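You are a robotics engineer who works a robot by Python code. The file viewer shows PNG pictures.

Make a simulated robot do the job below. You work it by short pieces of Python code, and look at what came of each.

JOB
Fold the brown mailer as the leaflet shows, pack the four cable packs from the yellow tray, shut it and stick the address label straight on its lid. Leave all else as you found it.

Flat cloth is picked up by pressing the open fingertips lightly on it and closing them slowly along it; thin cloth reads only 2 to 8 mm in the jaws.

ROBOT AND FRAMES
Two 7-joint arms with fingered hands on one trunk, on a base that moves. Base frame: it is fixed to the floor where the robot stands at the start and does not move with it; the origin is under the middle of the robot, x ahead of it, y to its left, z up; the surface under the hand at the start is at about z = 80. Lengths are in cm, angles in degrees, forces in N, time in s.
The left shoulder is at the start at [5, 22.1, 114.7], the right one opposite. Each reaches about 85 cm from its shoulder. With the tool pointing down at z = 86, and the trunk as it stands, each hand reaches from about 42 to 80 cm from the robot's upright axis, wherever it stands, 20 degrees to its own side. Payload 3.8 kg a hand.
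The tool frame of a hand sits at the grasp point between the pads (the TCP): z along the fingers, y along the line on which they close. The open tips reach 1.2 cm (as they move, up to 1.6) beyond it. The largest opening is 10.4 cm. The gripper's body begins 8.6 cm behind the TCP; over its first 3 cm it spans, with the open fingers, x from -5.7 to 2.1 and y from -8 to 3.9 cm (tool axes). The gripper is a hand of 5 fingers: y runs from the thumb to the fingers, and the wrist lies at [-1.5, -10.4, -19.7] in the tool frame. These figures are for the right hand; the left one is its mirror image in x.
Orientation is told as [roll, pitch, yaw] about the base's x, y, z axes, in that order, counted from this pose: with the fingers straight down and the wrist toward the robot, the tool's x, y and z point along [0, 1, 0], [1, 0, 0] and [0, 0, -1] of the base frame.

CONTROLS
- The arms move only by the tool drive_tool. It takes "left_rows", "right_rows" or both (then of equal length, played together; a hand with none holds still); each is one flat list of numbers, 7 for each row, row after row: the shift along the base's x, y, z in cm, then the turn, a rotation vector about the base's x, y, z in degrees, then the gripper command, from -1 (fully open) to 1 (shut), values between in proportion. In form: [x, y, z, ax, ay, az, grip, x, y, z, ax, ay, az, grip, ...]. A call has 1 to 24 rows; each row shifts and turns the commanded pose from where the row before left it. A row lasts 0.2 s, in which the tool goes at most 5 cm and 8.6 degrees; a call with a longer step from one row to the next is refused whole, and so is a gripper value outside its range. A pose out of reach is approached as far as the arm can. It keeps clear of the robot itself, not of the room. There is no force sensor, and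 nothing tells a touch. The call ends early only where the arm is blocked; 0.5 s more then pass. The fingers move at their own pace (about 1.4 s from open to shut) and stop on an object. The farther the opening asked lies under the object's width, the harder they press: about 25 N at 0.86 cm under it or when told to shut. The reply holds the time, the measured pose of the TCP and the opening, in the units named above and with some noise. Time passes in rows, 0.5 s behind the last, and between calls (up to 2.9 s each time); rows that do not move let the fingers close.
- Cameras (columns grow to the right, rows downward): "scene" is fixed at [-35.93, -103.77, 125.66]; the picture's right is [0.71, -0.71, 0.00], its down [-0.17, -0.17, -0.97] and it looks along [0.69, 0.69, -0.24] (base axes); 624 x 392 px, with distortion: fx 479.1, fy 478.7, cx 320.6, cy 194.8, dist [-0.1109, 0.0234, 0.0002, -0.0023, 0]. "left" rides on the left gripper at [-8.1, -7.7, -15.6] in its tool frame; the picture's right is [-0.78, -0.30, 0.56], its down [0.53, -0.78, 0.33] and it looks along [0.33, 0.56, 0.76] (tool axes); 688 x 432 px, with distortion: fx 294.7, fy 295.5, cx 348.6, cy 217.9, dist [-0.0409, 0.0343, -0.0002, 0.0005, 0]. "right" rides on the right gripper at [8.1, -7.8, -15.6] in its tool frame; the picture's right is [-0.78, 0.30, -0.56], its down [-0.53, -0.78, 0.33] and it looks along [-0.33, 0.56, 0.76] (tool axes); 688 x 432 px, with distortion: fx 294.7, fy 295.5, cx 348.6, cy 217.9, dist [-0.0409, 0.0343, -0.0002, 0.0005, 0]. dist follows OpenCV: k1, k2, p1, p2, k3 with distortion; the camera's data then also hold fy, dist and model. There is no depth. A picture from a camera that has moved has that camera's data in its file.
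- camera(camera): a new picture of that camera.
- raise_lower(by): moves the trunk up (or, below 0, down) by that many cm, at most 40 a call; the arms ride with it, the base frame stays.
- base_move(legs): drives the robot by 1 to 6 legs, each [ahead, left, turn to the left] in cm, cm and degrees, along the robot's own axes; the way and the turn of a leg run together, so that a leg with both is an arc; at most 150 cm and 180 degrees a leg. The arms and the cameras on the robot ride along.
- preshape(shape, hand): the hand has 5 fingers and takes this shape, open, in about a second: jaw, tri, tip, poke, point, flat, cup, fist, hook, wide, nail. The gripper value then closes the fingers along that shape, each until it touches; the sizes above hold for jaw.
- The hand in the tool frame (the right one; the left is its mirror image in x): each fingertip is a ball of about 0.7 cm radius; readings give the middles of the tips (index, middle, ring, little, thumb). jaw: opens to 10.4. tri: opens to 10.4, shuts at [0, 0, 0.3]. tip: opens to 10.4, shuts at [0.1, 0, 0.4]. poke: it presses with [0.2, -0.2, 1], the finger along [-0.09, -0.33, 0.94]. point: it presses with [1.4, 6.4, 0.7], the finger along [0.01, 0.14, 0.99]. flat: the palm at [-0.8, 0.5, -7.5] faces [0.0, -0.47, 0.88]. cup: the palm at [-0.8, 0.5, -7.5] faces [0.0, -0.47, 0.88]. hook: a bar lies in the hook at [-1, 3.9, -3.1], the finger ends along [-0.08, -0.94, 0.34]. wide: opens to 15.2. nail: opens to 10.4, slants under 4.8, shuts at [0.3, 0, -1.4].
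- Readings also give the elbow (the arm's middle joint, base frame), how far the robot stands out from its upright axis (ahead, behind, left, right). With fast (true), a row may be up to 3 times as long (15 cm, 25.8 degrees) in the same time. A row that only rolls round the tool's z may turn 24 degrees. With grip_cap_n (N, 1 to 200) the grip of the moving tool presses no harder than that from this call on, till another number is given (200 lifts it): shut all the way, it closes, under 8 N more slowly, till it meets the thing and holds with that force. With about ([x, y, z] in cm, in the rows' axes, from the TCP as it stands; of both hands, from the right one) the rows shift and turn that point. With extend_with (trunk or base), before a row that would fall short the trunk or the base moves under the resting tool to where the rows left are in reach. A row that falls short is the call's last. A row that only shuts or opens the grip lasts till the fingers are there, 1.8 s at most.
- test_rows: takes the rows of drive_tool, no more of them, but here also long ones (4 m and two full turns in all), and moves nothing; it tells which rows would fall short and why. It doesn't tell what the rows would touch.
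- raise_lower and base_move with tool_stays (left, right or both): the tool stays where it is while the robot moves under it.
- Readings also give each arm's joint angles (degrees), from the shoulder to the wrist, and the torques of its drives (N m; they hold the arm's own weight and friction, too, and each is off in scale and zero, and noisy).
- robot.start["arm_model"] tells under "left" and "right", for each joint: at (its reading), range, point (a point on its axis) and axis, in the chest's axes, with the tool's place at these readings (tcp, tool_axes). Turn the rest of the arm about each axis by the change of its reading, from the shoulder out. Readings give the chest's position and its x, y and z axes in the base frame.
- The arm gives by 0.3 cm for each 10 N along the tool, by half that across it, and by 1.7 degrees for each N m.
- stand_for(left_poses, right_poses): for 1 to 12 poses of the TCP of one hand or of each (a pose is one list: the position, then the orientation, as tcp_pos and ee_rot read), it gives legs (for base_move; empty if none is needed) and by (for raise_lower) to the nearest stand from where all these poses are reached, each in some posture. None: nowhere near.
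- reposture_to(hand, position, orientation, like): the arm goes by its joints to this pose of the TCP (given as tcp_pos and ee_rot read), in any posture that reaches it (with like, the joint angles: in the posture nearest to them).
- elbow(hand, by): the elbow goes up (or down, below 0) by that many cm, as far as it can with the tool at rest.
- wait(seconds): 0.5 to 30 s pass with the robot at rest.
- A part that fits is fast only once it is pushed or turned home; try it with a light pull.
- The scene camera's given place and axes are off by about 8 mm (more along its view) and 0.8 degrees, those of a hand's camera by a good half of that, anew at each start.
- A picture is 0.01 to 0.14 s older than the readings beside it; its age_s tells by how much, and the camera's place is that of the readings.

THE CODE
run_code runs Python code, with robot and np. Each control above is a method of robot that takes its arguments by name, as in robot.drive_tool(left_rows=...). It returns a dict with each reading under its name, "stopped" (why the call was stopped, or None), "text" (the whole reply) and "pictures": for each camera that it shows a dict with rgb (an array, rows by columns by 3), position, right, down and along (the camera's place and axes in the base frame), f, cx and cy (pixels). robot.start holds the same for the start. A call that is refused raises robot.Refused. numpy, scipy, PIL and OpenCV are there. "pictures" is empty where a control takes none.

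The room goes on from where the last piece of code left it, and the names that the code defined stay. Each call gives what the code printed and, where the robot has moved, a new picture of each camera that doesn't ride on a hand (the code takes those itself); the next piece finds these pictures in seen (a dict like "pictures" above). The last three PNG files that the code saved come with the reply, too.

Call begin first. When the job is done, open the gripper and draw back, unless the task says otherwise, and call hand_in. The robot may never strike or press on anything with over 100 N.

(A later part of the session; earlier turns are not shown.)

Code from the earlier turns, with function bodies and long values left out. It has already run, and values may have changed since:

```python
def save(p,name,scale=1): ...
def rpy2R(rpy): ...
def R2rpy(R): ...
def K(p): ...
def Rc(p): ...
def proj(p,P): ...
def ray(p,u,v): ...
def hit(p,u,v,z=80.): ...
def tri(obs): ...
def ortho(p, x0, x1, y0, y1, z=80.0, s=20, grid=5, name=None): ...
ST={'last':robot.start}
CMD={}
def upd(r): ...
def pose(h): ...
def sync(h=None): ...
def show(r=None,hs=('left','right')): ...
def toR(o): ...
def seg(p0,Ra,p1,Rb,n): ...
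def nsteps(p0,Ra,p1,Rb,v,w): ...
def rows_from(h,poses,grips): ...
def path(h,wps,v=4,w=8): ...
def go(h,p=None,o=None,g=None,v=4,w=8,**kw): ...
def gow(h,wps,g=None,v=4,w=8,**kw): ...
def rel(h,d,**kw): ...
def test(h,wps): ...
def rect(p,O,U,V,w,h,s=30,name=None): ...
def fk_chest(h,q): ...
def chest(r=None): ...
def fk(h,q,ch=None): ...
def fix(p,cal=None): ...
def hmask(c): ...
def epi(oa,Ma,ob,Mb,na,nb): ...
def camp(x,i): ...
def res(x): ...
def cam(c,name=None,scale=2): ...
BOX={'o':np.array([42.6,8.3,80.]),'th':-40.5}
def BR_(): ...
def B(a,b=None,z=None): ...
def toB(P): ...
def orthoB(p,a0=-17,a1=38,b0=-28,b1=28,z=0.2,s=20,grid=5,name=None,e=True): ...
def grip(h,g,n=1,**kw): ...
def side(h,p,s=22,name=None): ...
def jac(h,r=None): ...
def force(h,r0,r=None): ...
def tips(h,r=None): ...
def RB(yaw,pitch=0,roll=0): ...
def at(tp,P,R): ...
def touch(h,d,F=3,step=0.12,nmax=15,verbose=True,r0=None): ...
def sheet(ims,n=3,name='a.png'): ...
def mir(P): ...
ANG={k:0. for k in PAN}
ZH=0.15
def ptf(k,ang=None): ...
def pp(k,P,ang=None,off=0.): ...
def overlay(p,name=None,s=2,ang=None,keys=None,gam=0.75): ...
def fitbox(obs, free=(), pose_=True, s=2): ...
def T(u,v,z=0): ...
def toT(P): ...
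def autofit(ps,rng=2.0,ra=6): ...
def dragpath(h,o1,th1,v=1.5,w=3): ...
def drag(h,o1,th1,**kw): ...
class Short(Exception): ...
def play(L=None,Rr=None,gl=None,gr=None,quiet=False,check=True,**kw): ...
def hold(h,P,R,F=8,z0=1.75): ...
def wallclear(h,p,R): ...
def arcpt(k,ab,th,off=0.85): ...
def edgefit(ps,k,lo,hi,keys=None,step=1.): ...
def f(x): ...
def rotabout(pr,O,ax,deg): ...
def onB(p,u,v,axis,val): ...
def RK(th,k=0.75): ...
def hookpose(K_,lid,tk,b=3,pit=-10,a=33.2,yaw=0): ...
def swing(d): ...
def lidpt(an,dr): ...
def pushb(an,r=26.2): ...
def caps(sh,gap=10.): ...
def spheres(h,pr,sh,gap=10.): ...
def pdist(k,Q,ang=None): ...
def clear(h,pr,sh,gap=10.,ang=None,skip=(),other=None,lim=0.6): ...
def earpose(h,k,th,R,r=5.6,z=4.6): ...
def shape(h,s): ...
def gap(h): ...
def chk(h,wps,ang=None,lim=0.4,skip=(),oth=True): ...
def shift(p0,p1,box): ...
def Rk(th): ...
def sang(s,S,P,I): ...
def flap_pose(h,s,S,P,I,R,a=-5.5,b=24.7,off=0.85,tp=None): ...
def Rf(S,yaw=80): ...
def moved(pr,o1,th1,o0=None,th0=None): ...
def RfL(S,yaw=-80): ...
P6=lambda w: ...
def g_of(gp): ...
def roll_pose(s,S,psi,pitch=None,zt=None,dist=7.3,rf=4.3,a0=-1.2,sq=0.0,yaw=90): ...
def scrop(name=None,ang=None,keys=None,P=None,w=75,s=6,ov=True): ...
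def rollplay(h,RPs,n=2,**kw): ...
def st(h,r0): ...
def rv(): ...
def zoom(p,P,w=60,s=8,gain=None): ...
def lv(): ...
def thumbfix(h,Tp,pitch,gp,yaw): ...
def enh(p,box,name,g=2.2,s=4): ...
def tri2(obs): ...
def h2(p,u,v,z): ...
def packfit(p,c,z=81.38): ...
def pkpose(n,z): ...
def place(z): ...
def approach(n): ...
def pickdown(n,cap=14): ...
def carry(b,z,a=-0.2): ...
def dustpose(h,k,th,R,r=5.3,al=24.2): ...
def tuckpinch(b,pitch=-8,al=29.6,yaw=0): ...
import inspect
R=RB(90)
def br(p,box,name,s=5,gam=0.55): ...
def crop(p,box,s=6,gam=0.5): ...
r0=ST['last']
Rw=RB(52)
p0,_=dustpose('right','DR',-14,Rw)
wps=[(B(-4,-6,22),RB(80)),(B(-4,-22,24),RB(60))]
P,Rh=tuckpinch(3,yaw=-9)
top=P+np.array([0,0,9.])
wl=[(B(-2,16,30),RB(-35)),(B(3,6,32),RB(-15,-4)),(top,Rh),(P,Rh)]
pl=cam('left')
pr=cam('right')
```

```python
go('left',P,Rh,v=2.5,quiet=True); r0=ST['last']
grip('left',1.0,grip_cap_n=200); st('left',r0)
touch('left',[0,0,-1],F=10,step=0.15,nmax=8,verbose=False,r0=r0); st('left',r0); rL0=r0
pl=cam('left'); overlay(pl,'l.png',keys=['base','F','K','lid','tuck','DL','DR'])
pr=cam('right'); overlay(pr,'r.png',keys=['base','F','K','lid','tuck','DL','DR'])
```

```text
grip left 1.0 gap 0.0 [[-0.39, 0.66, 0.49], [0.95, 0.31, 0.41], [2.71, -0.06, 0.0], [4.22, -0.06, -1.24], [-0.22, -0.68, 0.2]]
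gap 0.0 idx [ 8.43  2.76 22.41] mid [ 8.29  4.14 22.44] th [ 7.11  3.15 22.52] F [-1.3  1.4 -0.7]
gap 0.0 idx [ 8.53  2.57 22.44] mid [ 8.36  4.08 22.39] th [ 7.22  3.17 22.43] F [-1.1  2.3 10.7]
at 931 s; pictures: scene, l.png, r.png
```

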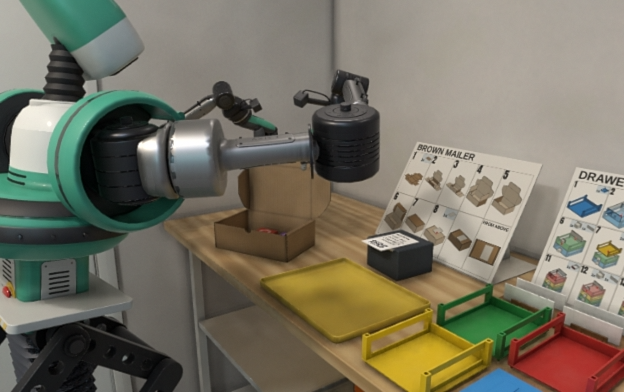

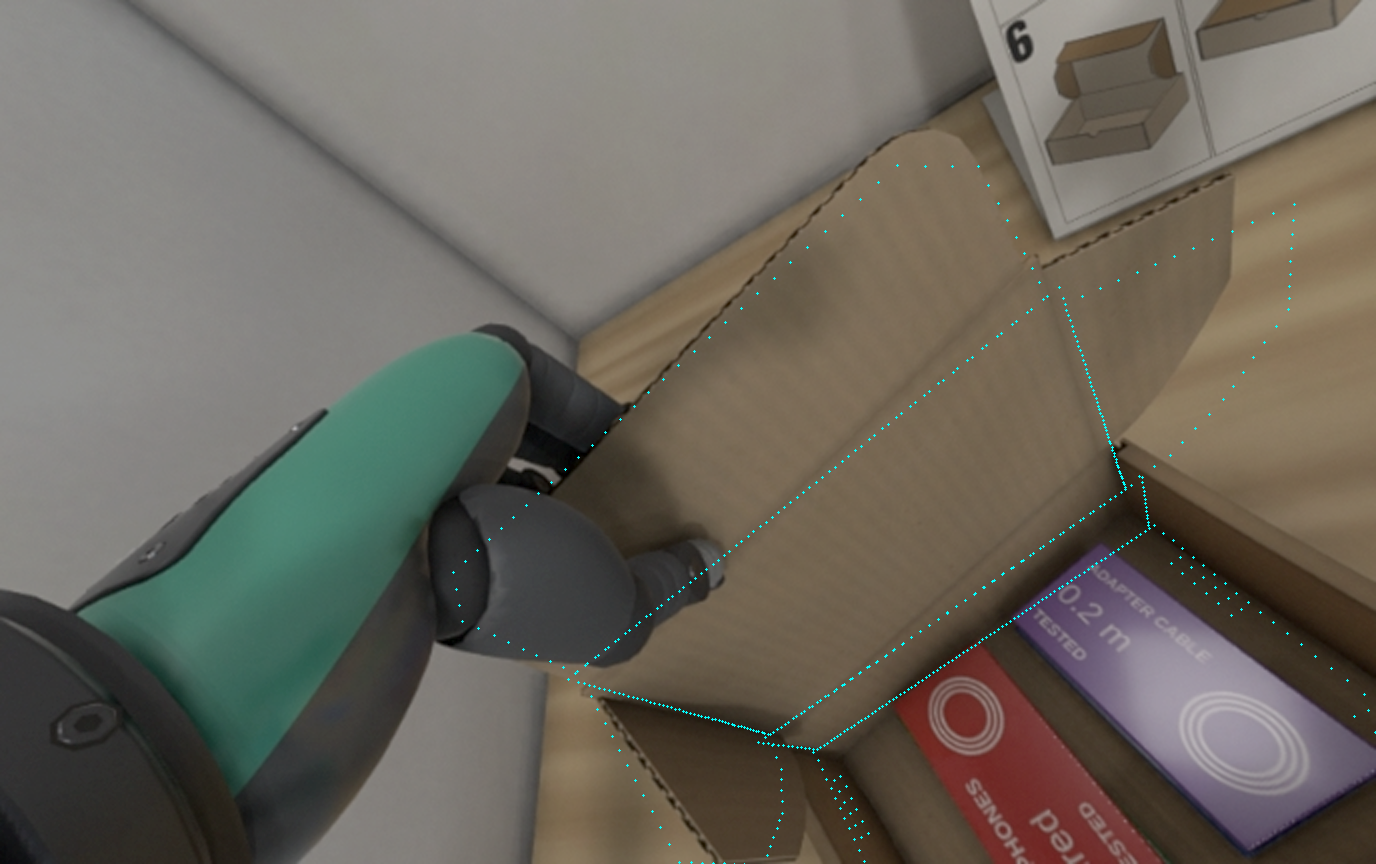

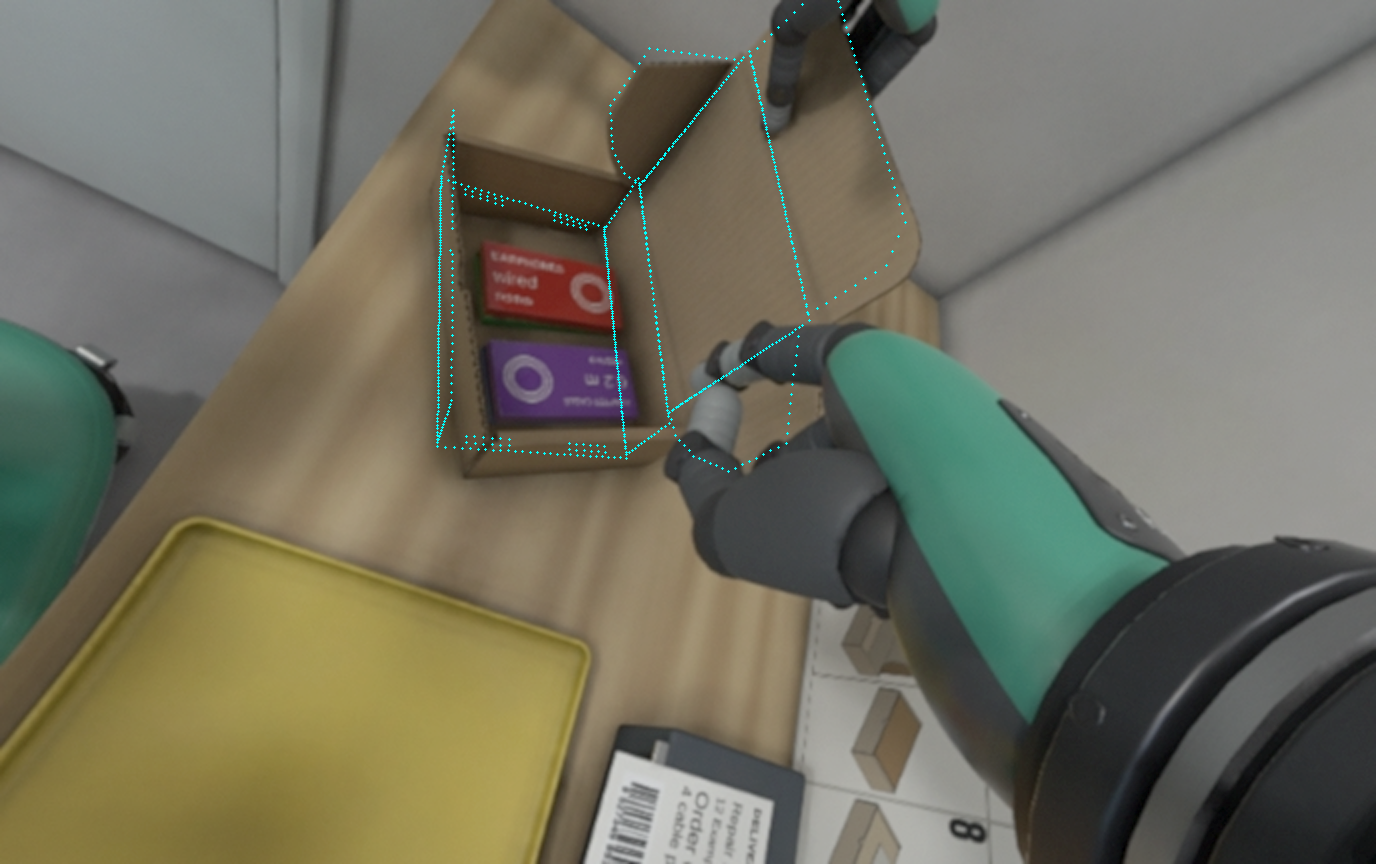

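```python
fitbox([(pr,'F',(-14.3,11),449,134),(pr,'base',(-7.35,-11.4),464,477),(pr,'F',(-14.3,-11),485,437),(pr,'K',(14.2,11),636,181),(pr,'lid',(28.1,10.2),735,60),
        (pl,'K',(14.2,-11),1122,444),(pl,'lid',(28.1,-10.2),1038,255),(pl,'DR',(25.3,-16.4),1233,175),(pl,'lid',(28.1,10.2),583,690),(pl,'DL',(25.3,16.4),718,861),(pr,'DL',(25.3,16.4),643,63)],free=('lid','DR','DL','F'))
overlay(pl,'l.png',keys=['base','F','K','lid','tuck','DL','DR']);overlay(pr,'r.png',keys=['base','F','K','lid','tuck','DL','DR'])
Rw=RB(45)
p0,_=dustpose('right','DR',-14,Rw)
wps=[(p0+BR_()@np.array([-6,-4,3]),Rw),(p0+BR_()@np.array([0,-3.2,1]),Rw),(p0,Rw)]
chk('right',wps,lim=1.0); print(test('right',wps))
for th in (0,30,60,90,120,146):
    a=dict(ANG); a['DR']=th; w=dustpose('right','DR',th,Rw); print(th,toB(w[0]).round(1),clear('right',w,'point',0,a,other=(CMD['left'],'jaw',0),lim=0.5))
```

```text
box [39.39 -4.78 80.  ] 17.8 {'lid': np.float64(-3.2), 'DR': np.float64(5.1), 'DL': np.float64(98.4), 'F': np.float64(85.8)} res [-0.5 -1.4 -0.6 -0.2  0.7 -0.8 -1.4  0.3  3.2 -4.2 -1.6  0.3  0.   0.1
  0.8 -3.1 -0.3 -0.2  0.5  0.  -0.2 -0.8]
  clear right {'thumb/DR': 0.6}
every row is in reach
right fingertips at the last pose, as now bent (base frame): [[52.9, -16.8, 97.1], [51.8, -24.0, 102.8], [53.1, -25.0, 103.3], [54.1, -25.5, 103.8], [51.1, -19.4, 99.8]]
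0 [  4.5 -21.   17.2] {'idx/DR': -0.2}
30 [  1.8 -20.7  17.2] {'idx/DR': -0.1}
60 [ -0.5 -19.1  17.3] {'idx/DR': -0.1}
90 [ -1.6 -16.6  17.3] {'idx/DR': -0.1}
120 [ -1.3 -13.8  17.3] {'idx/DR': -0.1}
146 [  0.  -11.8  17.3] {'idx/DR': -0.1}
at 931 s; pictures: scene, l.png, r.png
```

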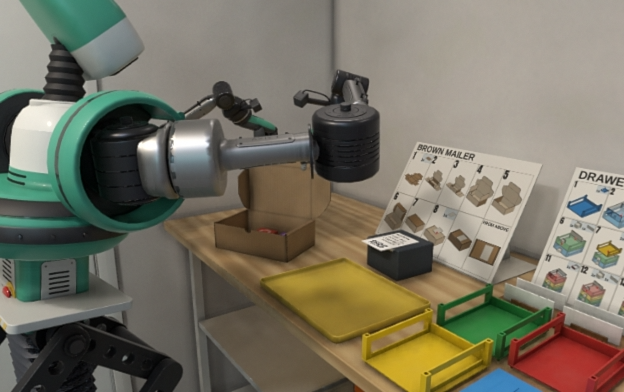

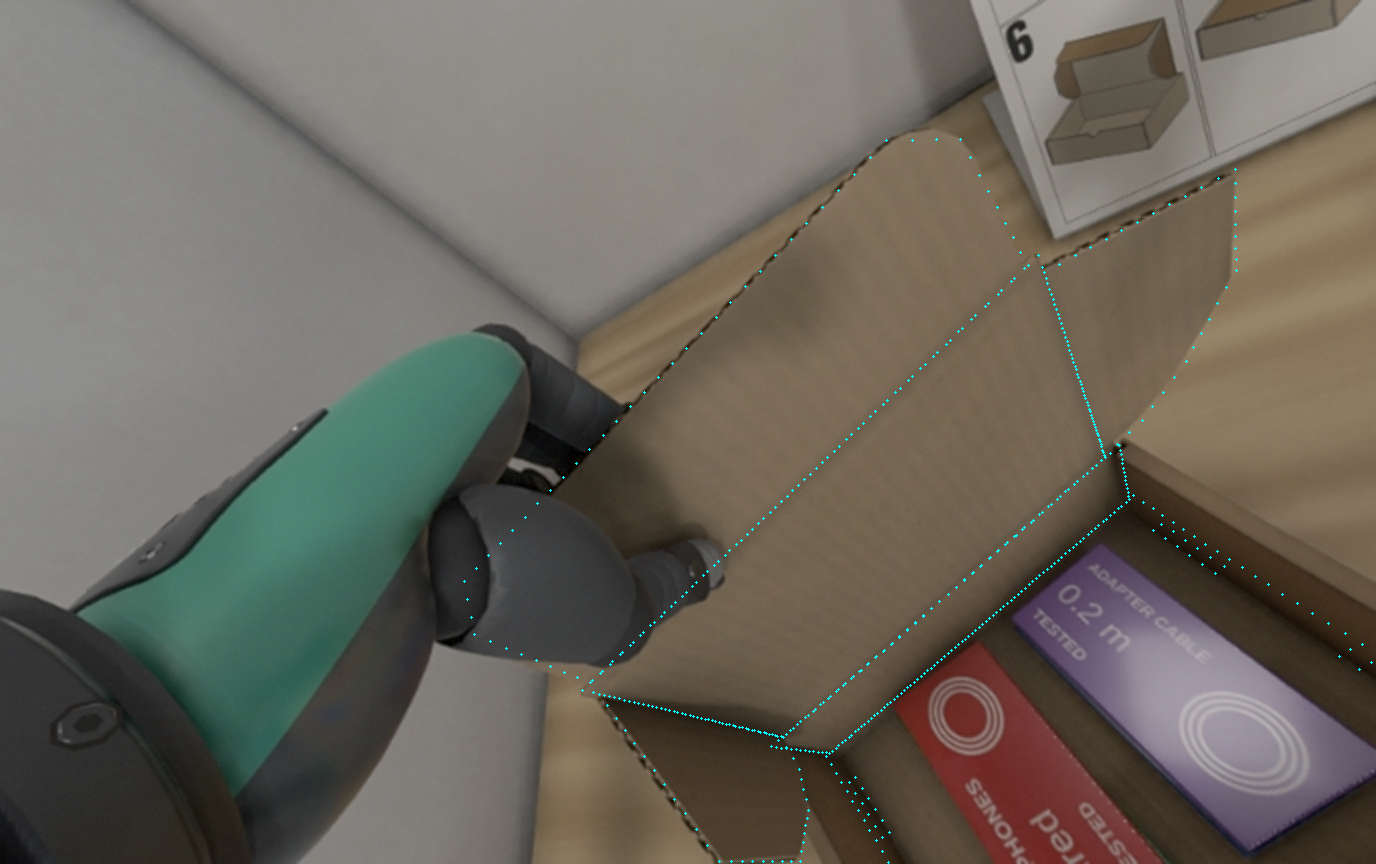

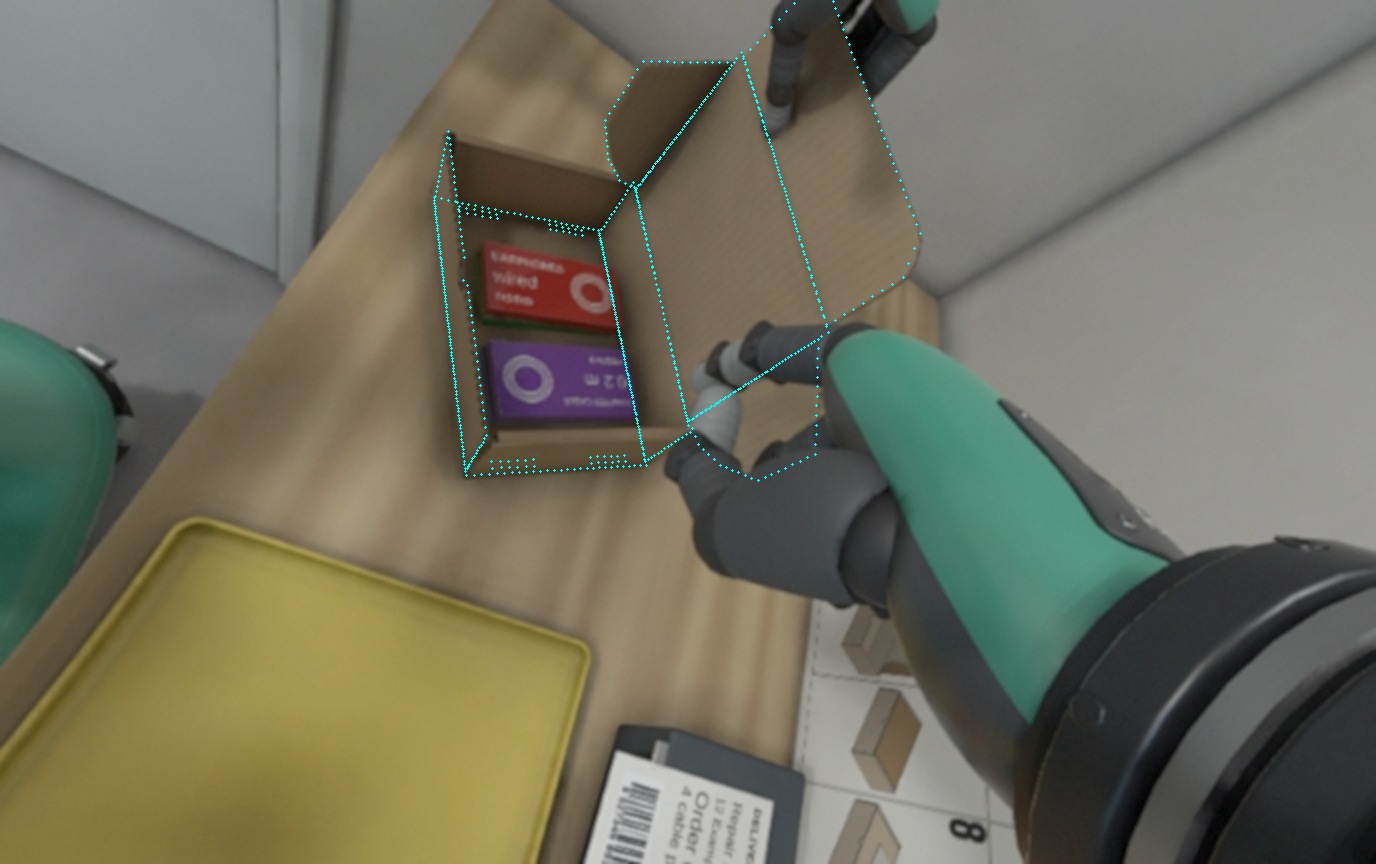

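```python
Rw=RB(52)
p0,_=dustpose('right','DR',-14,Rw)
wps=[(p0+BR_()@np.array([-6,-4,3]),Rw),(p0+BR_()@np.array([0,-3.2,1]),Rw),(p0,Rw)]
chk('right',wps,lim=1.0)
gow('right',wps,v=3,quiet=True); r0=ST['last']
for ths in ([-6,2,10,18,26,34,42,50],[58,66,74,82,90,100]):
    play(Rr=[dustpose('right','DR',th,Rw) for th in ths],quiet=True); print(ths[-1],(force('right',r0)@BR_()).round(1),(force('left',rL0)@BR_()).round(1))
ANG['DR']=100
pl=cam('left'); overlay(pl,'l.png',keys=['base','F','K','lid','tuck','DL','DR'])
pr=cam('right'); overlay(pr,'r.png',keys=['base','F','K','lid','tuck','DL','DR'])
```

```text
clear right {'thumb/DR': 0.8}
50 [ 0.4 -1.5  1. ] [-1.7  1.4  9.7]
100 [-1.2 -2.1  0.6] [-1.2  1.2  9.4]
at 937 s; pictures: scene, l.png, r.png
```

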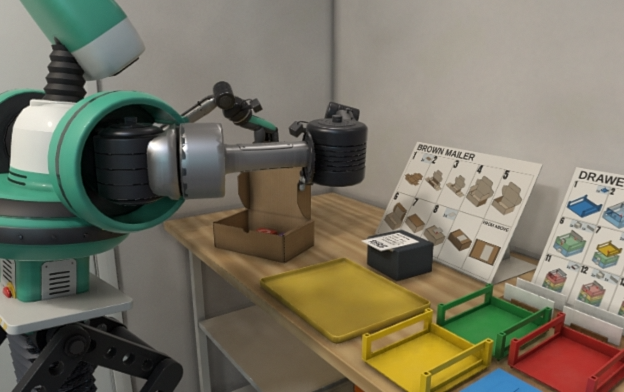

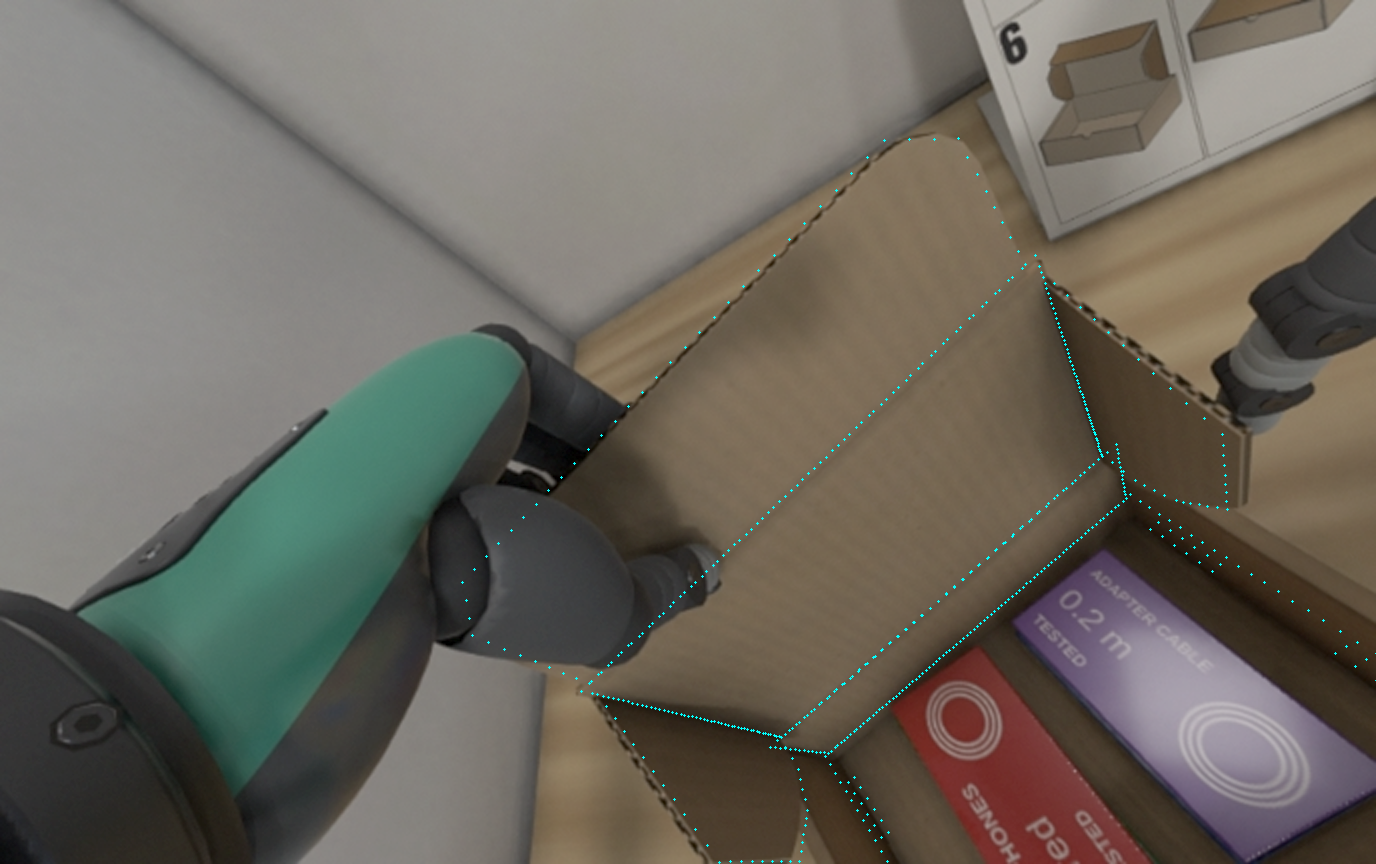

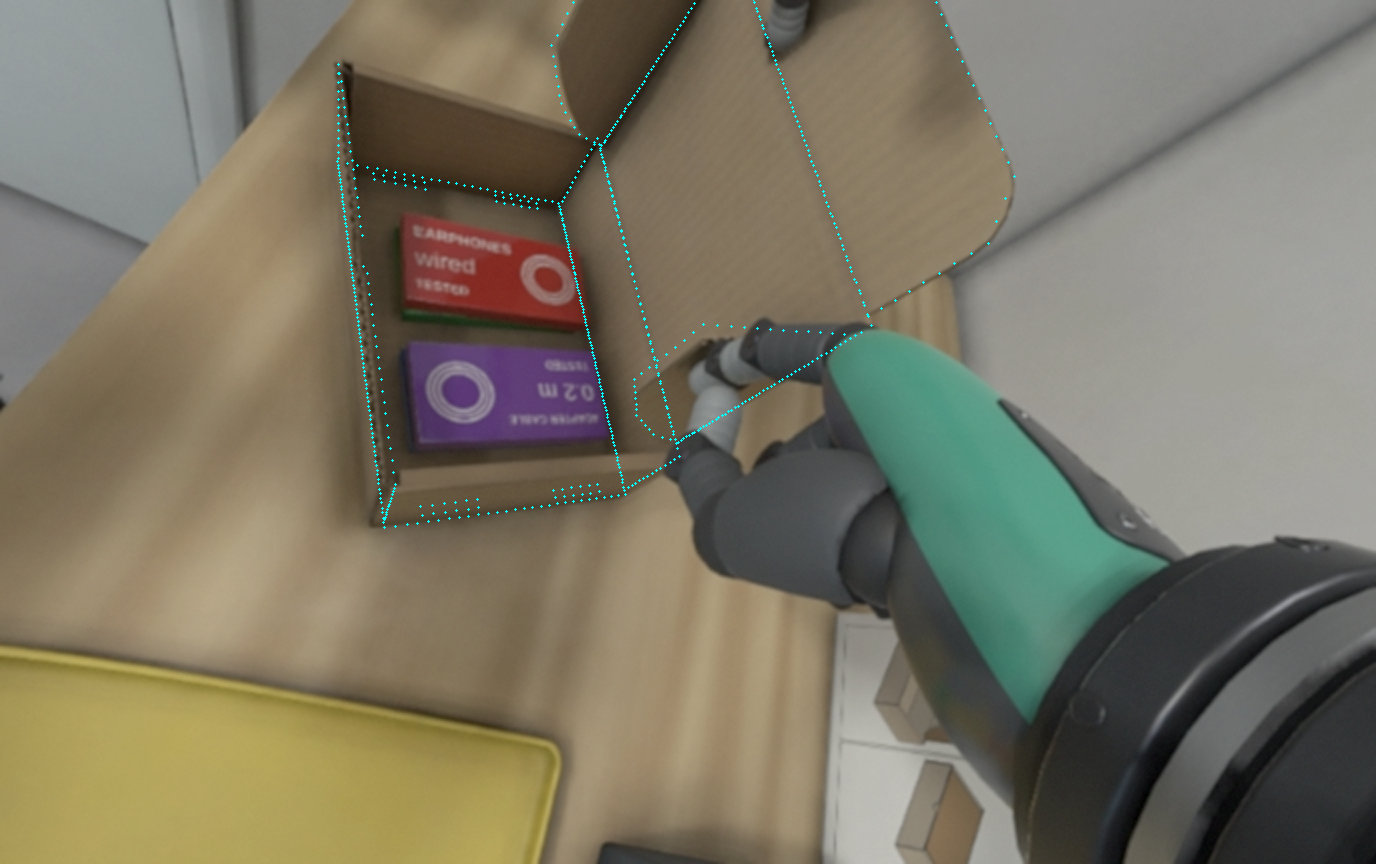

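```python
play(Rr=[dustpose('right','DR',th,Rw) for th in (108,116,124,131,138,144,149)],quiet=True); print((force('right',r0)@BR_()).round(1),(force('left',rL0)@BR_()).round(1))
ANG['DR']=145
pl=cam('left'); overlay(pl,'l0.png',keys=['base','F','K','lid','tuck','DL','DR'])
play(Rr=[dustpose('right','DR',th,Rw) for th in (140,130,120,110,100,90,80,70)],quiet=True)
ANG['DR']=96
pl=cam('left'); overlay(pl,'l.png',keys=['base','F','K','lid','tuck','DL','DR'])
pr=cam('right'); overlay(pr,'r.png',keys=['base','F','K','lid','tuck','DL','DR'])
```

```text
[-4.8 -4.7  1.9] [1.4 1.7 9.2]
at 941 s; pictures: scene, l0.png, l.png, r.png
```

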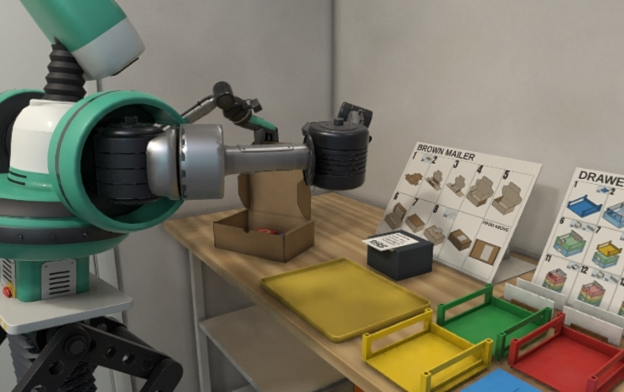

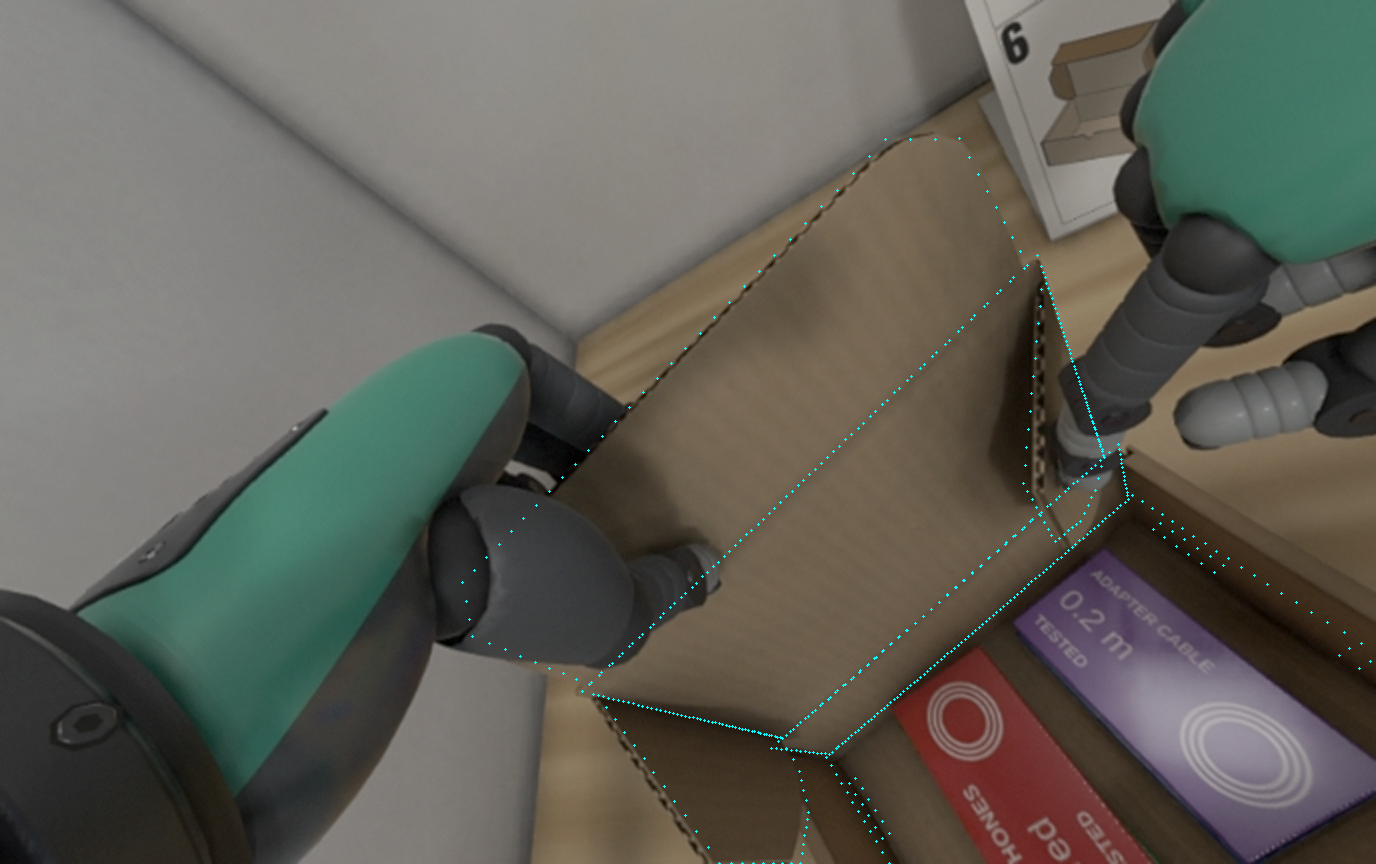

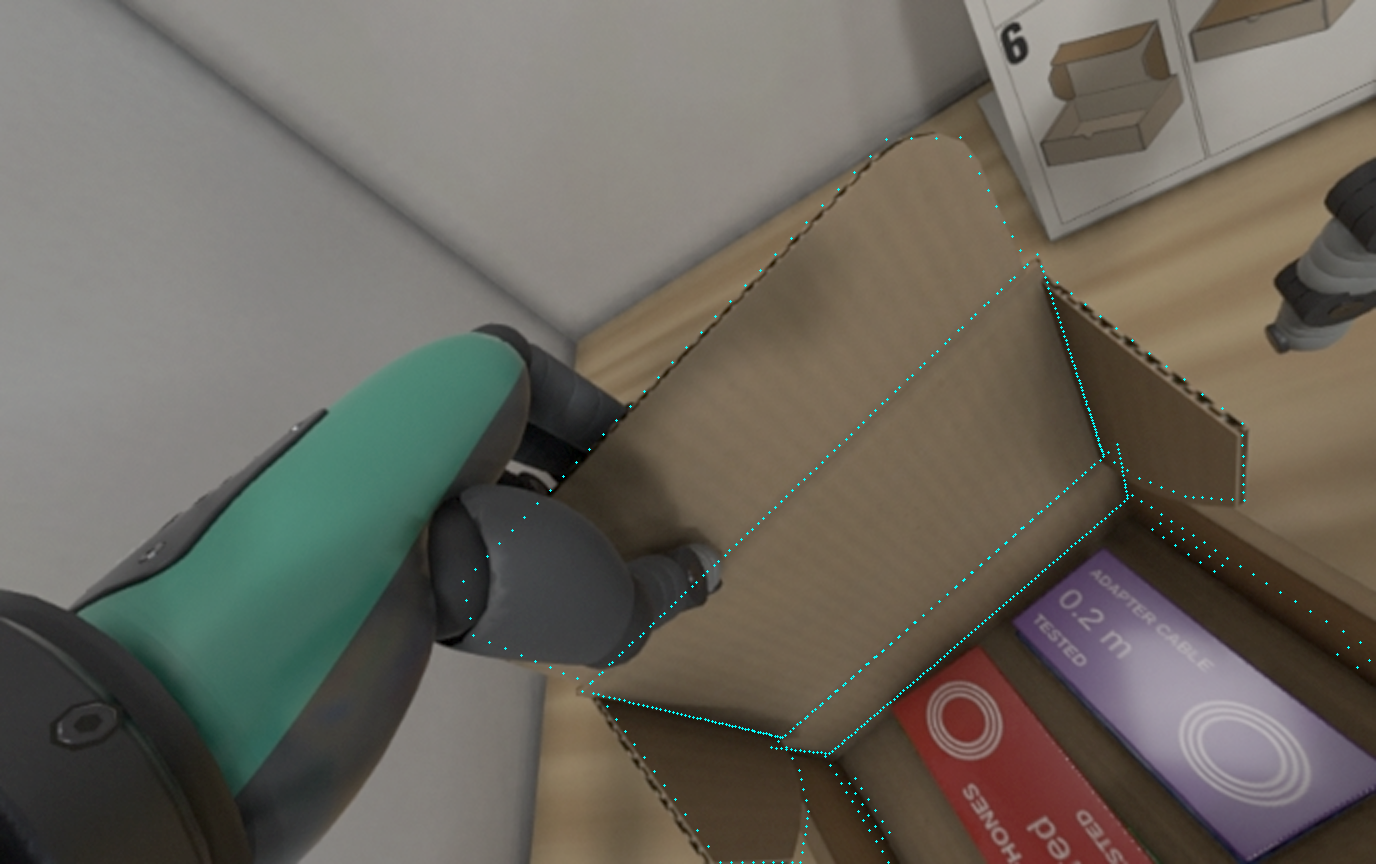

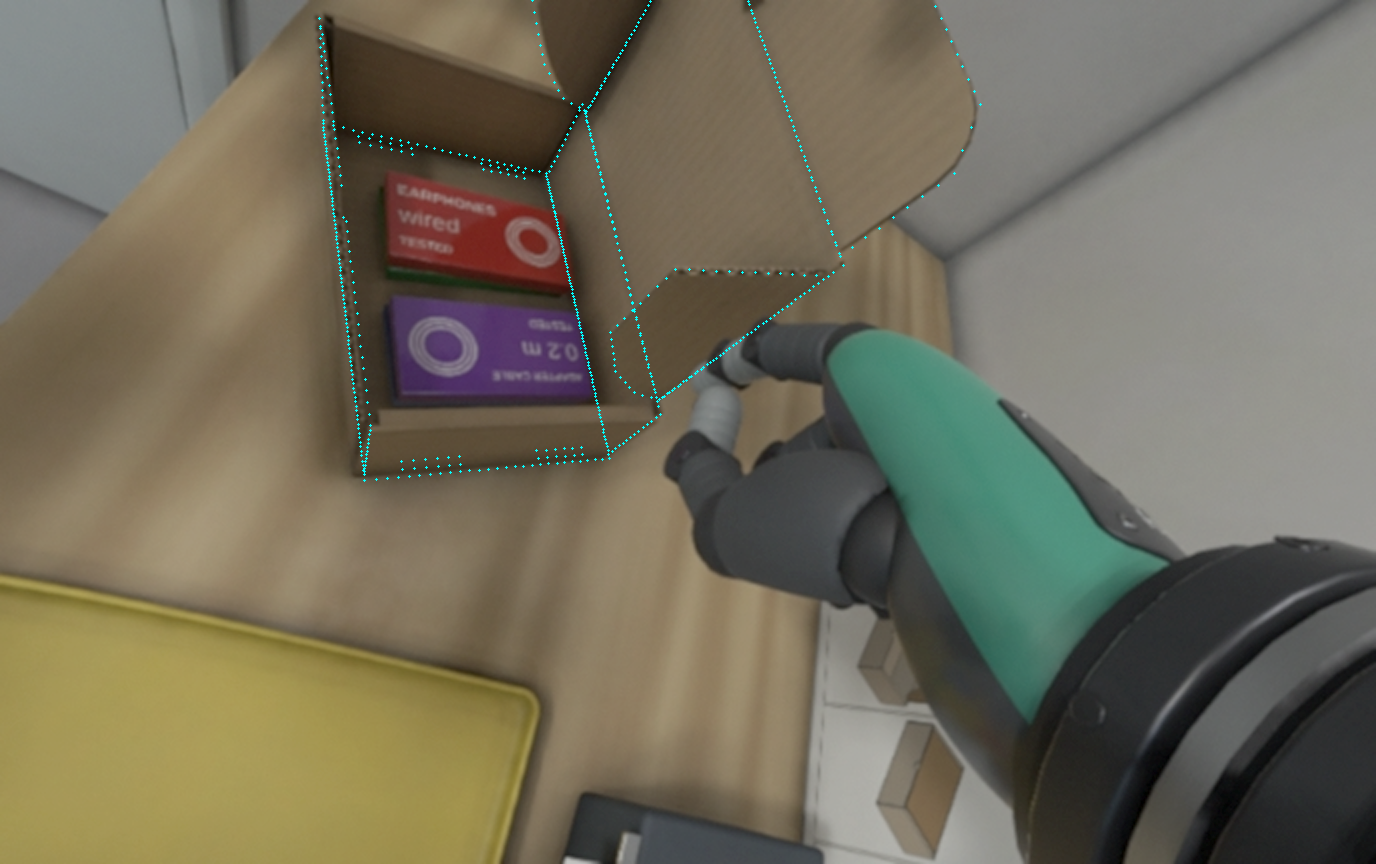

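```python
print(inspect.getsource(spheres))
for h in ('left','right'): print(h,[j['range'] for j in robot.start['arm_model'][h]['joints']] if 'joints' in robot.start['arm_model'][h] else robot.start['arm_model'][h])
ANG['DR']=95
print('leaflet BL',h2(pl,1052,238,80.3).round(1),toB(h2(pl,1052,238,80.3)).round(1), 'bottom edge',h2(pl,1370,97,80.3).round(1))
print(toT(BOX['o']), toT(B(-7.3,11.3,0)),toT(B(-7.3,-11.3,0)))
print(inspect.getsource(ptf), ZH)
show()
```

```text
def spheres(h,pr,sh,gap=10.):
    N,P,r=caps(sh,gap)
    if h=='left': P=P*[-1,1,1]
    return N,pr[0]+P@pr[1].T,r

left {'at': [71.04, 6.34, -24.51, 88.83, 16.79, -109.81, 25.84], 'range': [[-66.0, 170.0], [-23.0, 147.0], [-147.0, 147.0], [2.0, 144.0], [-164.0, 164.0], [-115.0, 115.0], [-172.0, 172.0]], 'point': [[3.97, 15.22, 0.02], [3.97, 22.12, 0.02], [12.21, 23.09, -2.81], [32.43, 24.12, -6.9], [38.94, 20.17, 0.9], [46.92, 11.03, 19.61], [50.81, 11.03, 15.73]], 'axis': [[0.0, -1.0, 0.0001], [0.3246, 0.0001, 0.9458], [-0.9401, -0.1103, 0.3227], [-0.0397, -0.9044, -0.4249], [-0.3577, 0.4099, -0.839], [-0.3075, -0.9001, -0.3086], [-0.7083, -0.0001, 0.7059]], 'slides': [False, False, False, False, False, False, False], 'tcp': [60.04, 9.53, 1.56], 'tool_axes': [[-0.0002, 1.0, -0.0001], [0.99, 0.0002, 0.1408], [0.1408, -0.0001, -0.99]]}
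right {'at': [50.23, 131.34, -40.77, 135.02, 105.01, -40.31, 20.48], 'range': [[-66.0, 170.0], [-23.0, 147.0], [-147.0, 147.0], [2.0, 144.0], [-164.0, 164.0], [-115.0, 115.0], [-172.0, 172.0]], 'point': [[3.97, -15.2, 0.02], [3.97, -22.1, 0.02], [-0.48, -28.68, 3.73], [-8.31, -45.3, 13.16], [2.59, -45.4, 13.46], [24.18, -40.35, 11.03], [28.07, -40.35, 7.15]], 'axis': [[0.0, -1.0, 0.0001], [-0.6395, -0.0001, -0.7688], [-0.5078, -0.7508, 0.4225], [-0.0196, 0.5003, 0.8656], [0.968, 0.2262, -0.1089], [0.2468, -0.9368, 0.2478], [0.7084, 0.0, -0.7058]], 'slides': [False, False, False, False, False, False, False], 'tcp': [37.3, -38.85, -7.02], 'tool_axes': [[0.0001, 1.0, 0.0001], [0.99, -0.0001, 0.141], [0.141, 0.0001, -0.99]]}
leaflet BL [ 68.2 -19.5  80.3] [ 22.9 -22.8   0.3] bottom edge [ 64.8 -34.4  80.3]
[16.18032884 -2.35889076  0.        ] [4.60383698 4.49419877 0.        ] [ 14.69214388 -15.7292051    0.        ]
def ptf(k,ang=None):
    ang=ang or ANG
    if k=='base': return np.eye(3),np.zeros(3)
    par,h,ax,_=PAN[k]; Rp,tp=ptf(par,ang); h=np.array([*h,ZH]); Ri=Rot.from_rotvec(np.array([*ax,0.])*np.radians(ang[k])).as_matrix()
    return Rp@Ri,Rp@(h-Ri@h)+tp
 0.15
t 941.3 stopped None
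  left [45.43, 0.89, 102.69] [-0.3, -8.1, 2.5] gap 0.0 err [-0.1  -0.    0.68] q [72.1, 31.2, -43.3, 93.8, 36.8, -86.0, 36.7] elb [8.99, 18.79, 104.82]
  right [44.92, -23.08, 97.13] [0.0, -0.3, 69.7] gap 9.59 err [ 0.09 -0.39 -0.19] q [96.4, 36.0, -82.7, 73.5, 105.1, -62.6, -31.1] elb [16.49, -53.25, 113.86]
at 941 s; pictures: none, as the robot has not moved
```

```python
rel('right',BR_()@np.array([-2,-6,1.]),quiet=True)
rel('left',[0,0,0.55],quiet=True); st('left',rL0)
o1=BOX['o']+np.array([1.0,0,0]); th1=BOX['th']-13
p1=moved(CMD['left'],o1,th1)
go('left',*p1,v=0.6,w=1.5,quiet=True); st('left',rL0)
BOX['o']=o1; BOX['th']=th1
grip('left',g_of(4.0))
rel('left',[0,0,7],quiet=True)
r=shape('left','tri'); print(r['left_fingertips'])
grip('left',g_of(4.0))
KEYS=['base','F','K','lid','tuck','DL','DR']
def two(keys=KEYS,ang=None):
    global pl,pr
    pl=cam('left'); overlay(pl,'l.png',keys=keys,ang=ang); pr=cam('right'); overlay(pr,'r.png',keys=keys,ang=ang)
two()
```

```text
gap 0.0 idx [ 8.07  2.78 22.31] mid [ 8.02  4.44 22.25] th [ 6.87  3.72 22.3 ] F [-1.3  1.2  3.4]
gap 0.0 idx [ 9.59  0.52 22.23] mid [ 9.9   2.16 22.19] th [ 8.62  1.7  22.24] F [0.7 2.8 1.9]
grip left 0.21951219512195108 gap 4.09 [[-0.61, 2.67, 0.36], [1.1, 2.76, 0.42], [2.86, 2.78, -0.04], [4.35, 2.94, -1.27], [-0.01, -2.84, 0.32]]
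[[-0.8, 5.63, 0.29], [0.97, 5.86, 0.35], [2.57, -0.7, -4.91], [3.64, -0.86, -5.58], [-0.02, -5.9, 0.22]]
grip left 0.21951219512195108 gap 4.06 [[-0.82, 2.72, 0.5], [0.88, 2.79, 0.46], [2.47, -0.68, -5.51], [3.73, -0.88, -6.14], [0.01, -2.82, 0.3]]
at 950 s; pictures: scene, l.png, r.png
```

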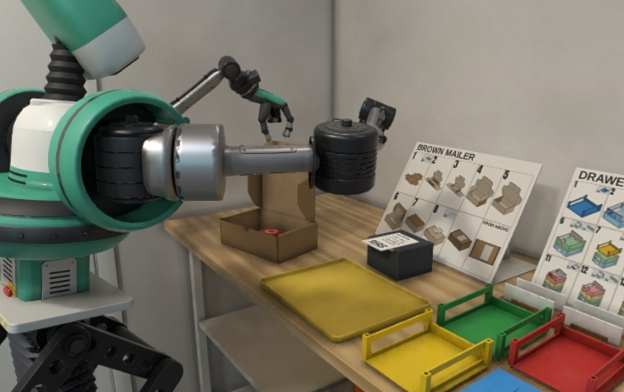

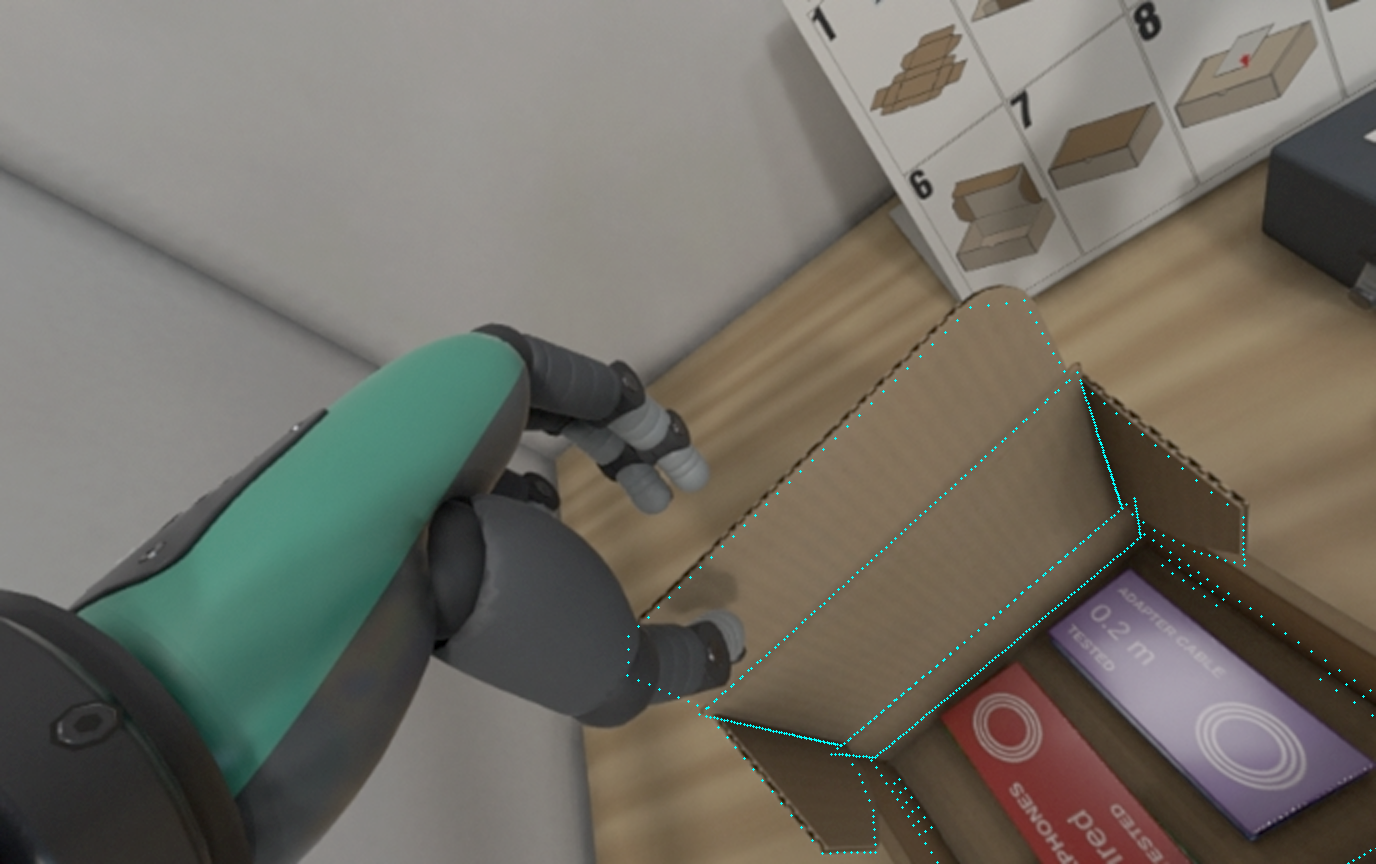

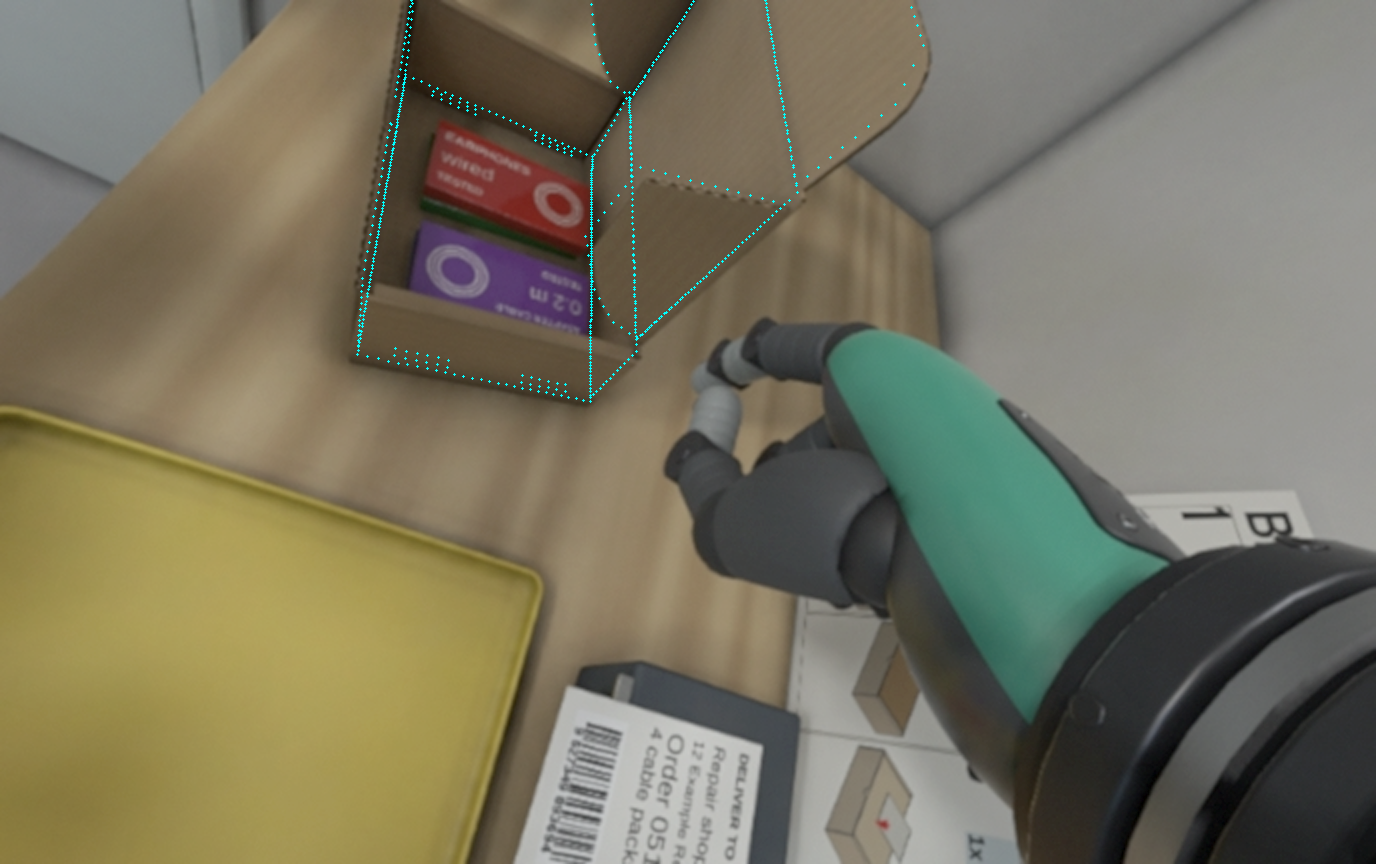

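```python
fitbox([(pr,'base',(-7.35,-11.4),355,360),(pr,'base',(7.35,-11.4),590,404),(pr,'F',(-14.3,-11),360,289),(pr,'K',(14.2,-11.3),639,357),(pr,'lid',(28.1,-10.2),805,197),(pr,'DR',(25.3,-16.4),646,181),
        (pl,'lid',(28.1,-10.2),1079,364),(pl,'DR',(25.3,-16.4),1247,503),(pl,'lid',(28.1,10.2),700,714),(pl,'DL',(25.3,16.4),826,849)],free=('lid','DR','DL','F'))
def AG(phi,t):
    a=dict(ANG); a['lid']=180-phi-ANG['K']; a['tuck']=t; return a
def pinpose(phi,t,pitch,r=4.5,b=1.0):
    R=RB(0,pitch); return at(np.array([0,0,0.4]),B(pp('tuck',(28.1+r,b),AG(phi,t))[0]),R),R
phi0=180-ANG['K']-ANG['lid']; print(phi0)
plan=[(phi0,-6,-20),(90,5,-38),(89,20,-55),(88,45,-62),(88,70,-66),(88,90,-72),(88,106,-78)]
wl=[pinpose(*q) for q in plan]
for q,w in zip(plan,wl): print(q,toB(w[0]).round(1),clear('left',w,'jaw',0,AG(*q[:2]),other=(CMD['right'],'point',0),lim=0.3))
print(test('left',wl))
rel('right',BR_()@np.array([0,-2,7.]))
```

```text
box [40.39 -5.07 80.  ] 5.6 {'lid': np.float64(-3.8), 'DR': np.float64(92.8), 'DL': np.float64(98.2), 'F': np.float64(84.6)} res [-0.4  0.9  2.3  1.   0.3 -1.7 -0.4  0.9 -1.4  0.6 -0.2 -1.9 -2.   0.6
  0.8 -0.7  1.2 -1.1  0.5  0.4]
92.19042383975912
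(np.float64(92.19042383975912), -6, -20) [ 8.   1.  25.9] {'idx/tuck': -0.3, 'thumb/tuck': -0.3, 'fing/tuck': -0.7}
(90, 5, -38) [ 6.3  1.  25.9] {'idx/tuck': -0.3, 'thumb/tuck': -0.3, 'fing/tuck': -0.6}
(89, 20, -55) [ 4.8  1.  25.5] {'idx/tuck': -0.3, 'thumb/tuck': -0.3, 'fing/tuck': -0.6}
(88, 45, -62) [ 2.8  1.  24.3] {'idx/tuck': -0.2, 'thumb/tuck': -0.2, 'fing/tuck': -0.7}
(88, 70, -66) [ 1.8  1.  22.6] {'idx/tuck': -0.2, 'thumb/tuck': -0.2, 'fing/tuck': -0.2}
(88, 90, -72) [ 1.6  1.  21.1] {'idx/tuck': -0.3, 'thumb/tuck': -0.3, 'fing/tuck': -0.3}
(88, 106, -78) [ 1.8  1.  19.8] {'idx/tuck': -0.3, 'thumb/tuck': -0.5, 'fing/tuck': -0.3}
every row is in reach
left fingertips at the last pose, as now bent (base frame): [[43.1, -4.5, 102.3], [43.0, -2.8, 102.4], [36.3, -1.9, 100.2], [35.5, -0.7, 100.2], [41.8, -3.8, 96.9]]
t 951.9 stopped None
  right [44.98, -31.26, 105.34] [0.0, -0.1, 69.6] gap 9.59 err [ 0.02 -0.26  0.02] q [104.7, 43.4, -81.1, 71.3, 112.1, -73.8, -36.9] elb [14.52, -56.49, 117.17]
at 952 s; pictures: scene
```

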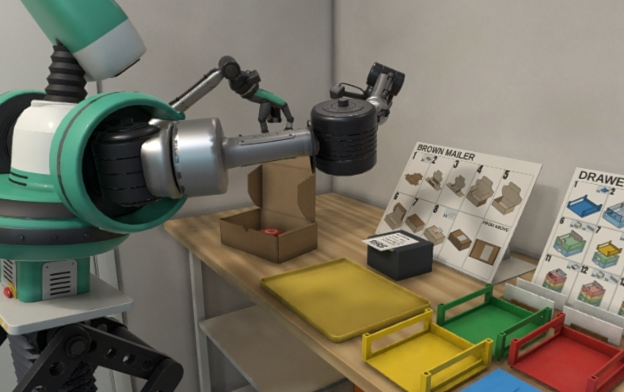

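```python
w=pinpose(phi0,-6,-18)
gow('left',[(w[0]+np.array([0,0,4.]),w[1]),w],v=2,w=5,quiet=True); rL0=ST['last']
grip('left',1.0,grip_cap_n=200); st('left',rL0)
two()
```

```text
grip left 1.0 gap 0.03 [[-0.61, 0.45, 0.41], [0.96, 0.45, 0.31], [2.48, -0.67, -5.98], [3.66, -0.64, -6.56], [0.0, -0.67, 0.23]]
gap 0.03 idx [ 8.54  0.62 25.74] mid [ 8.51  2.19 25.83] th [ 7.42  1.23 25.57] F [-0.   0.5 -1.3]
at 956 s; pictures: scene, l.png, r.png
```

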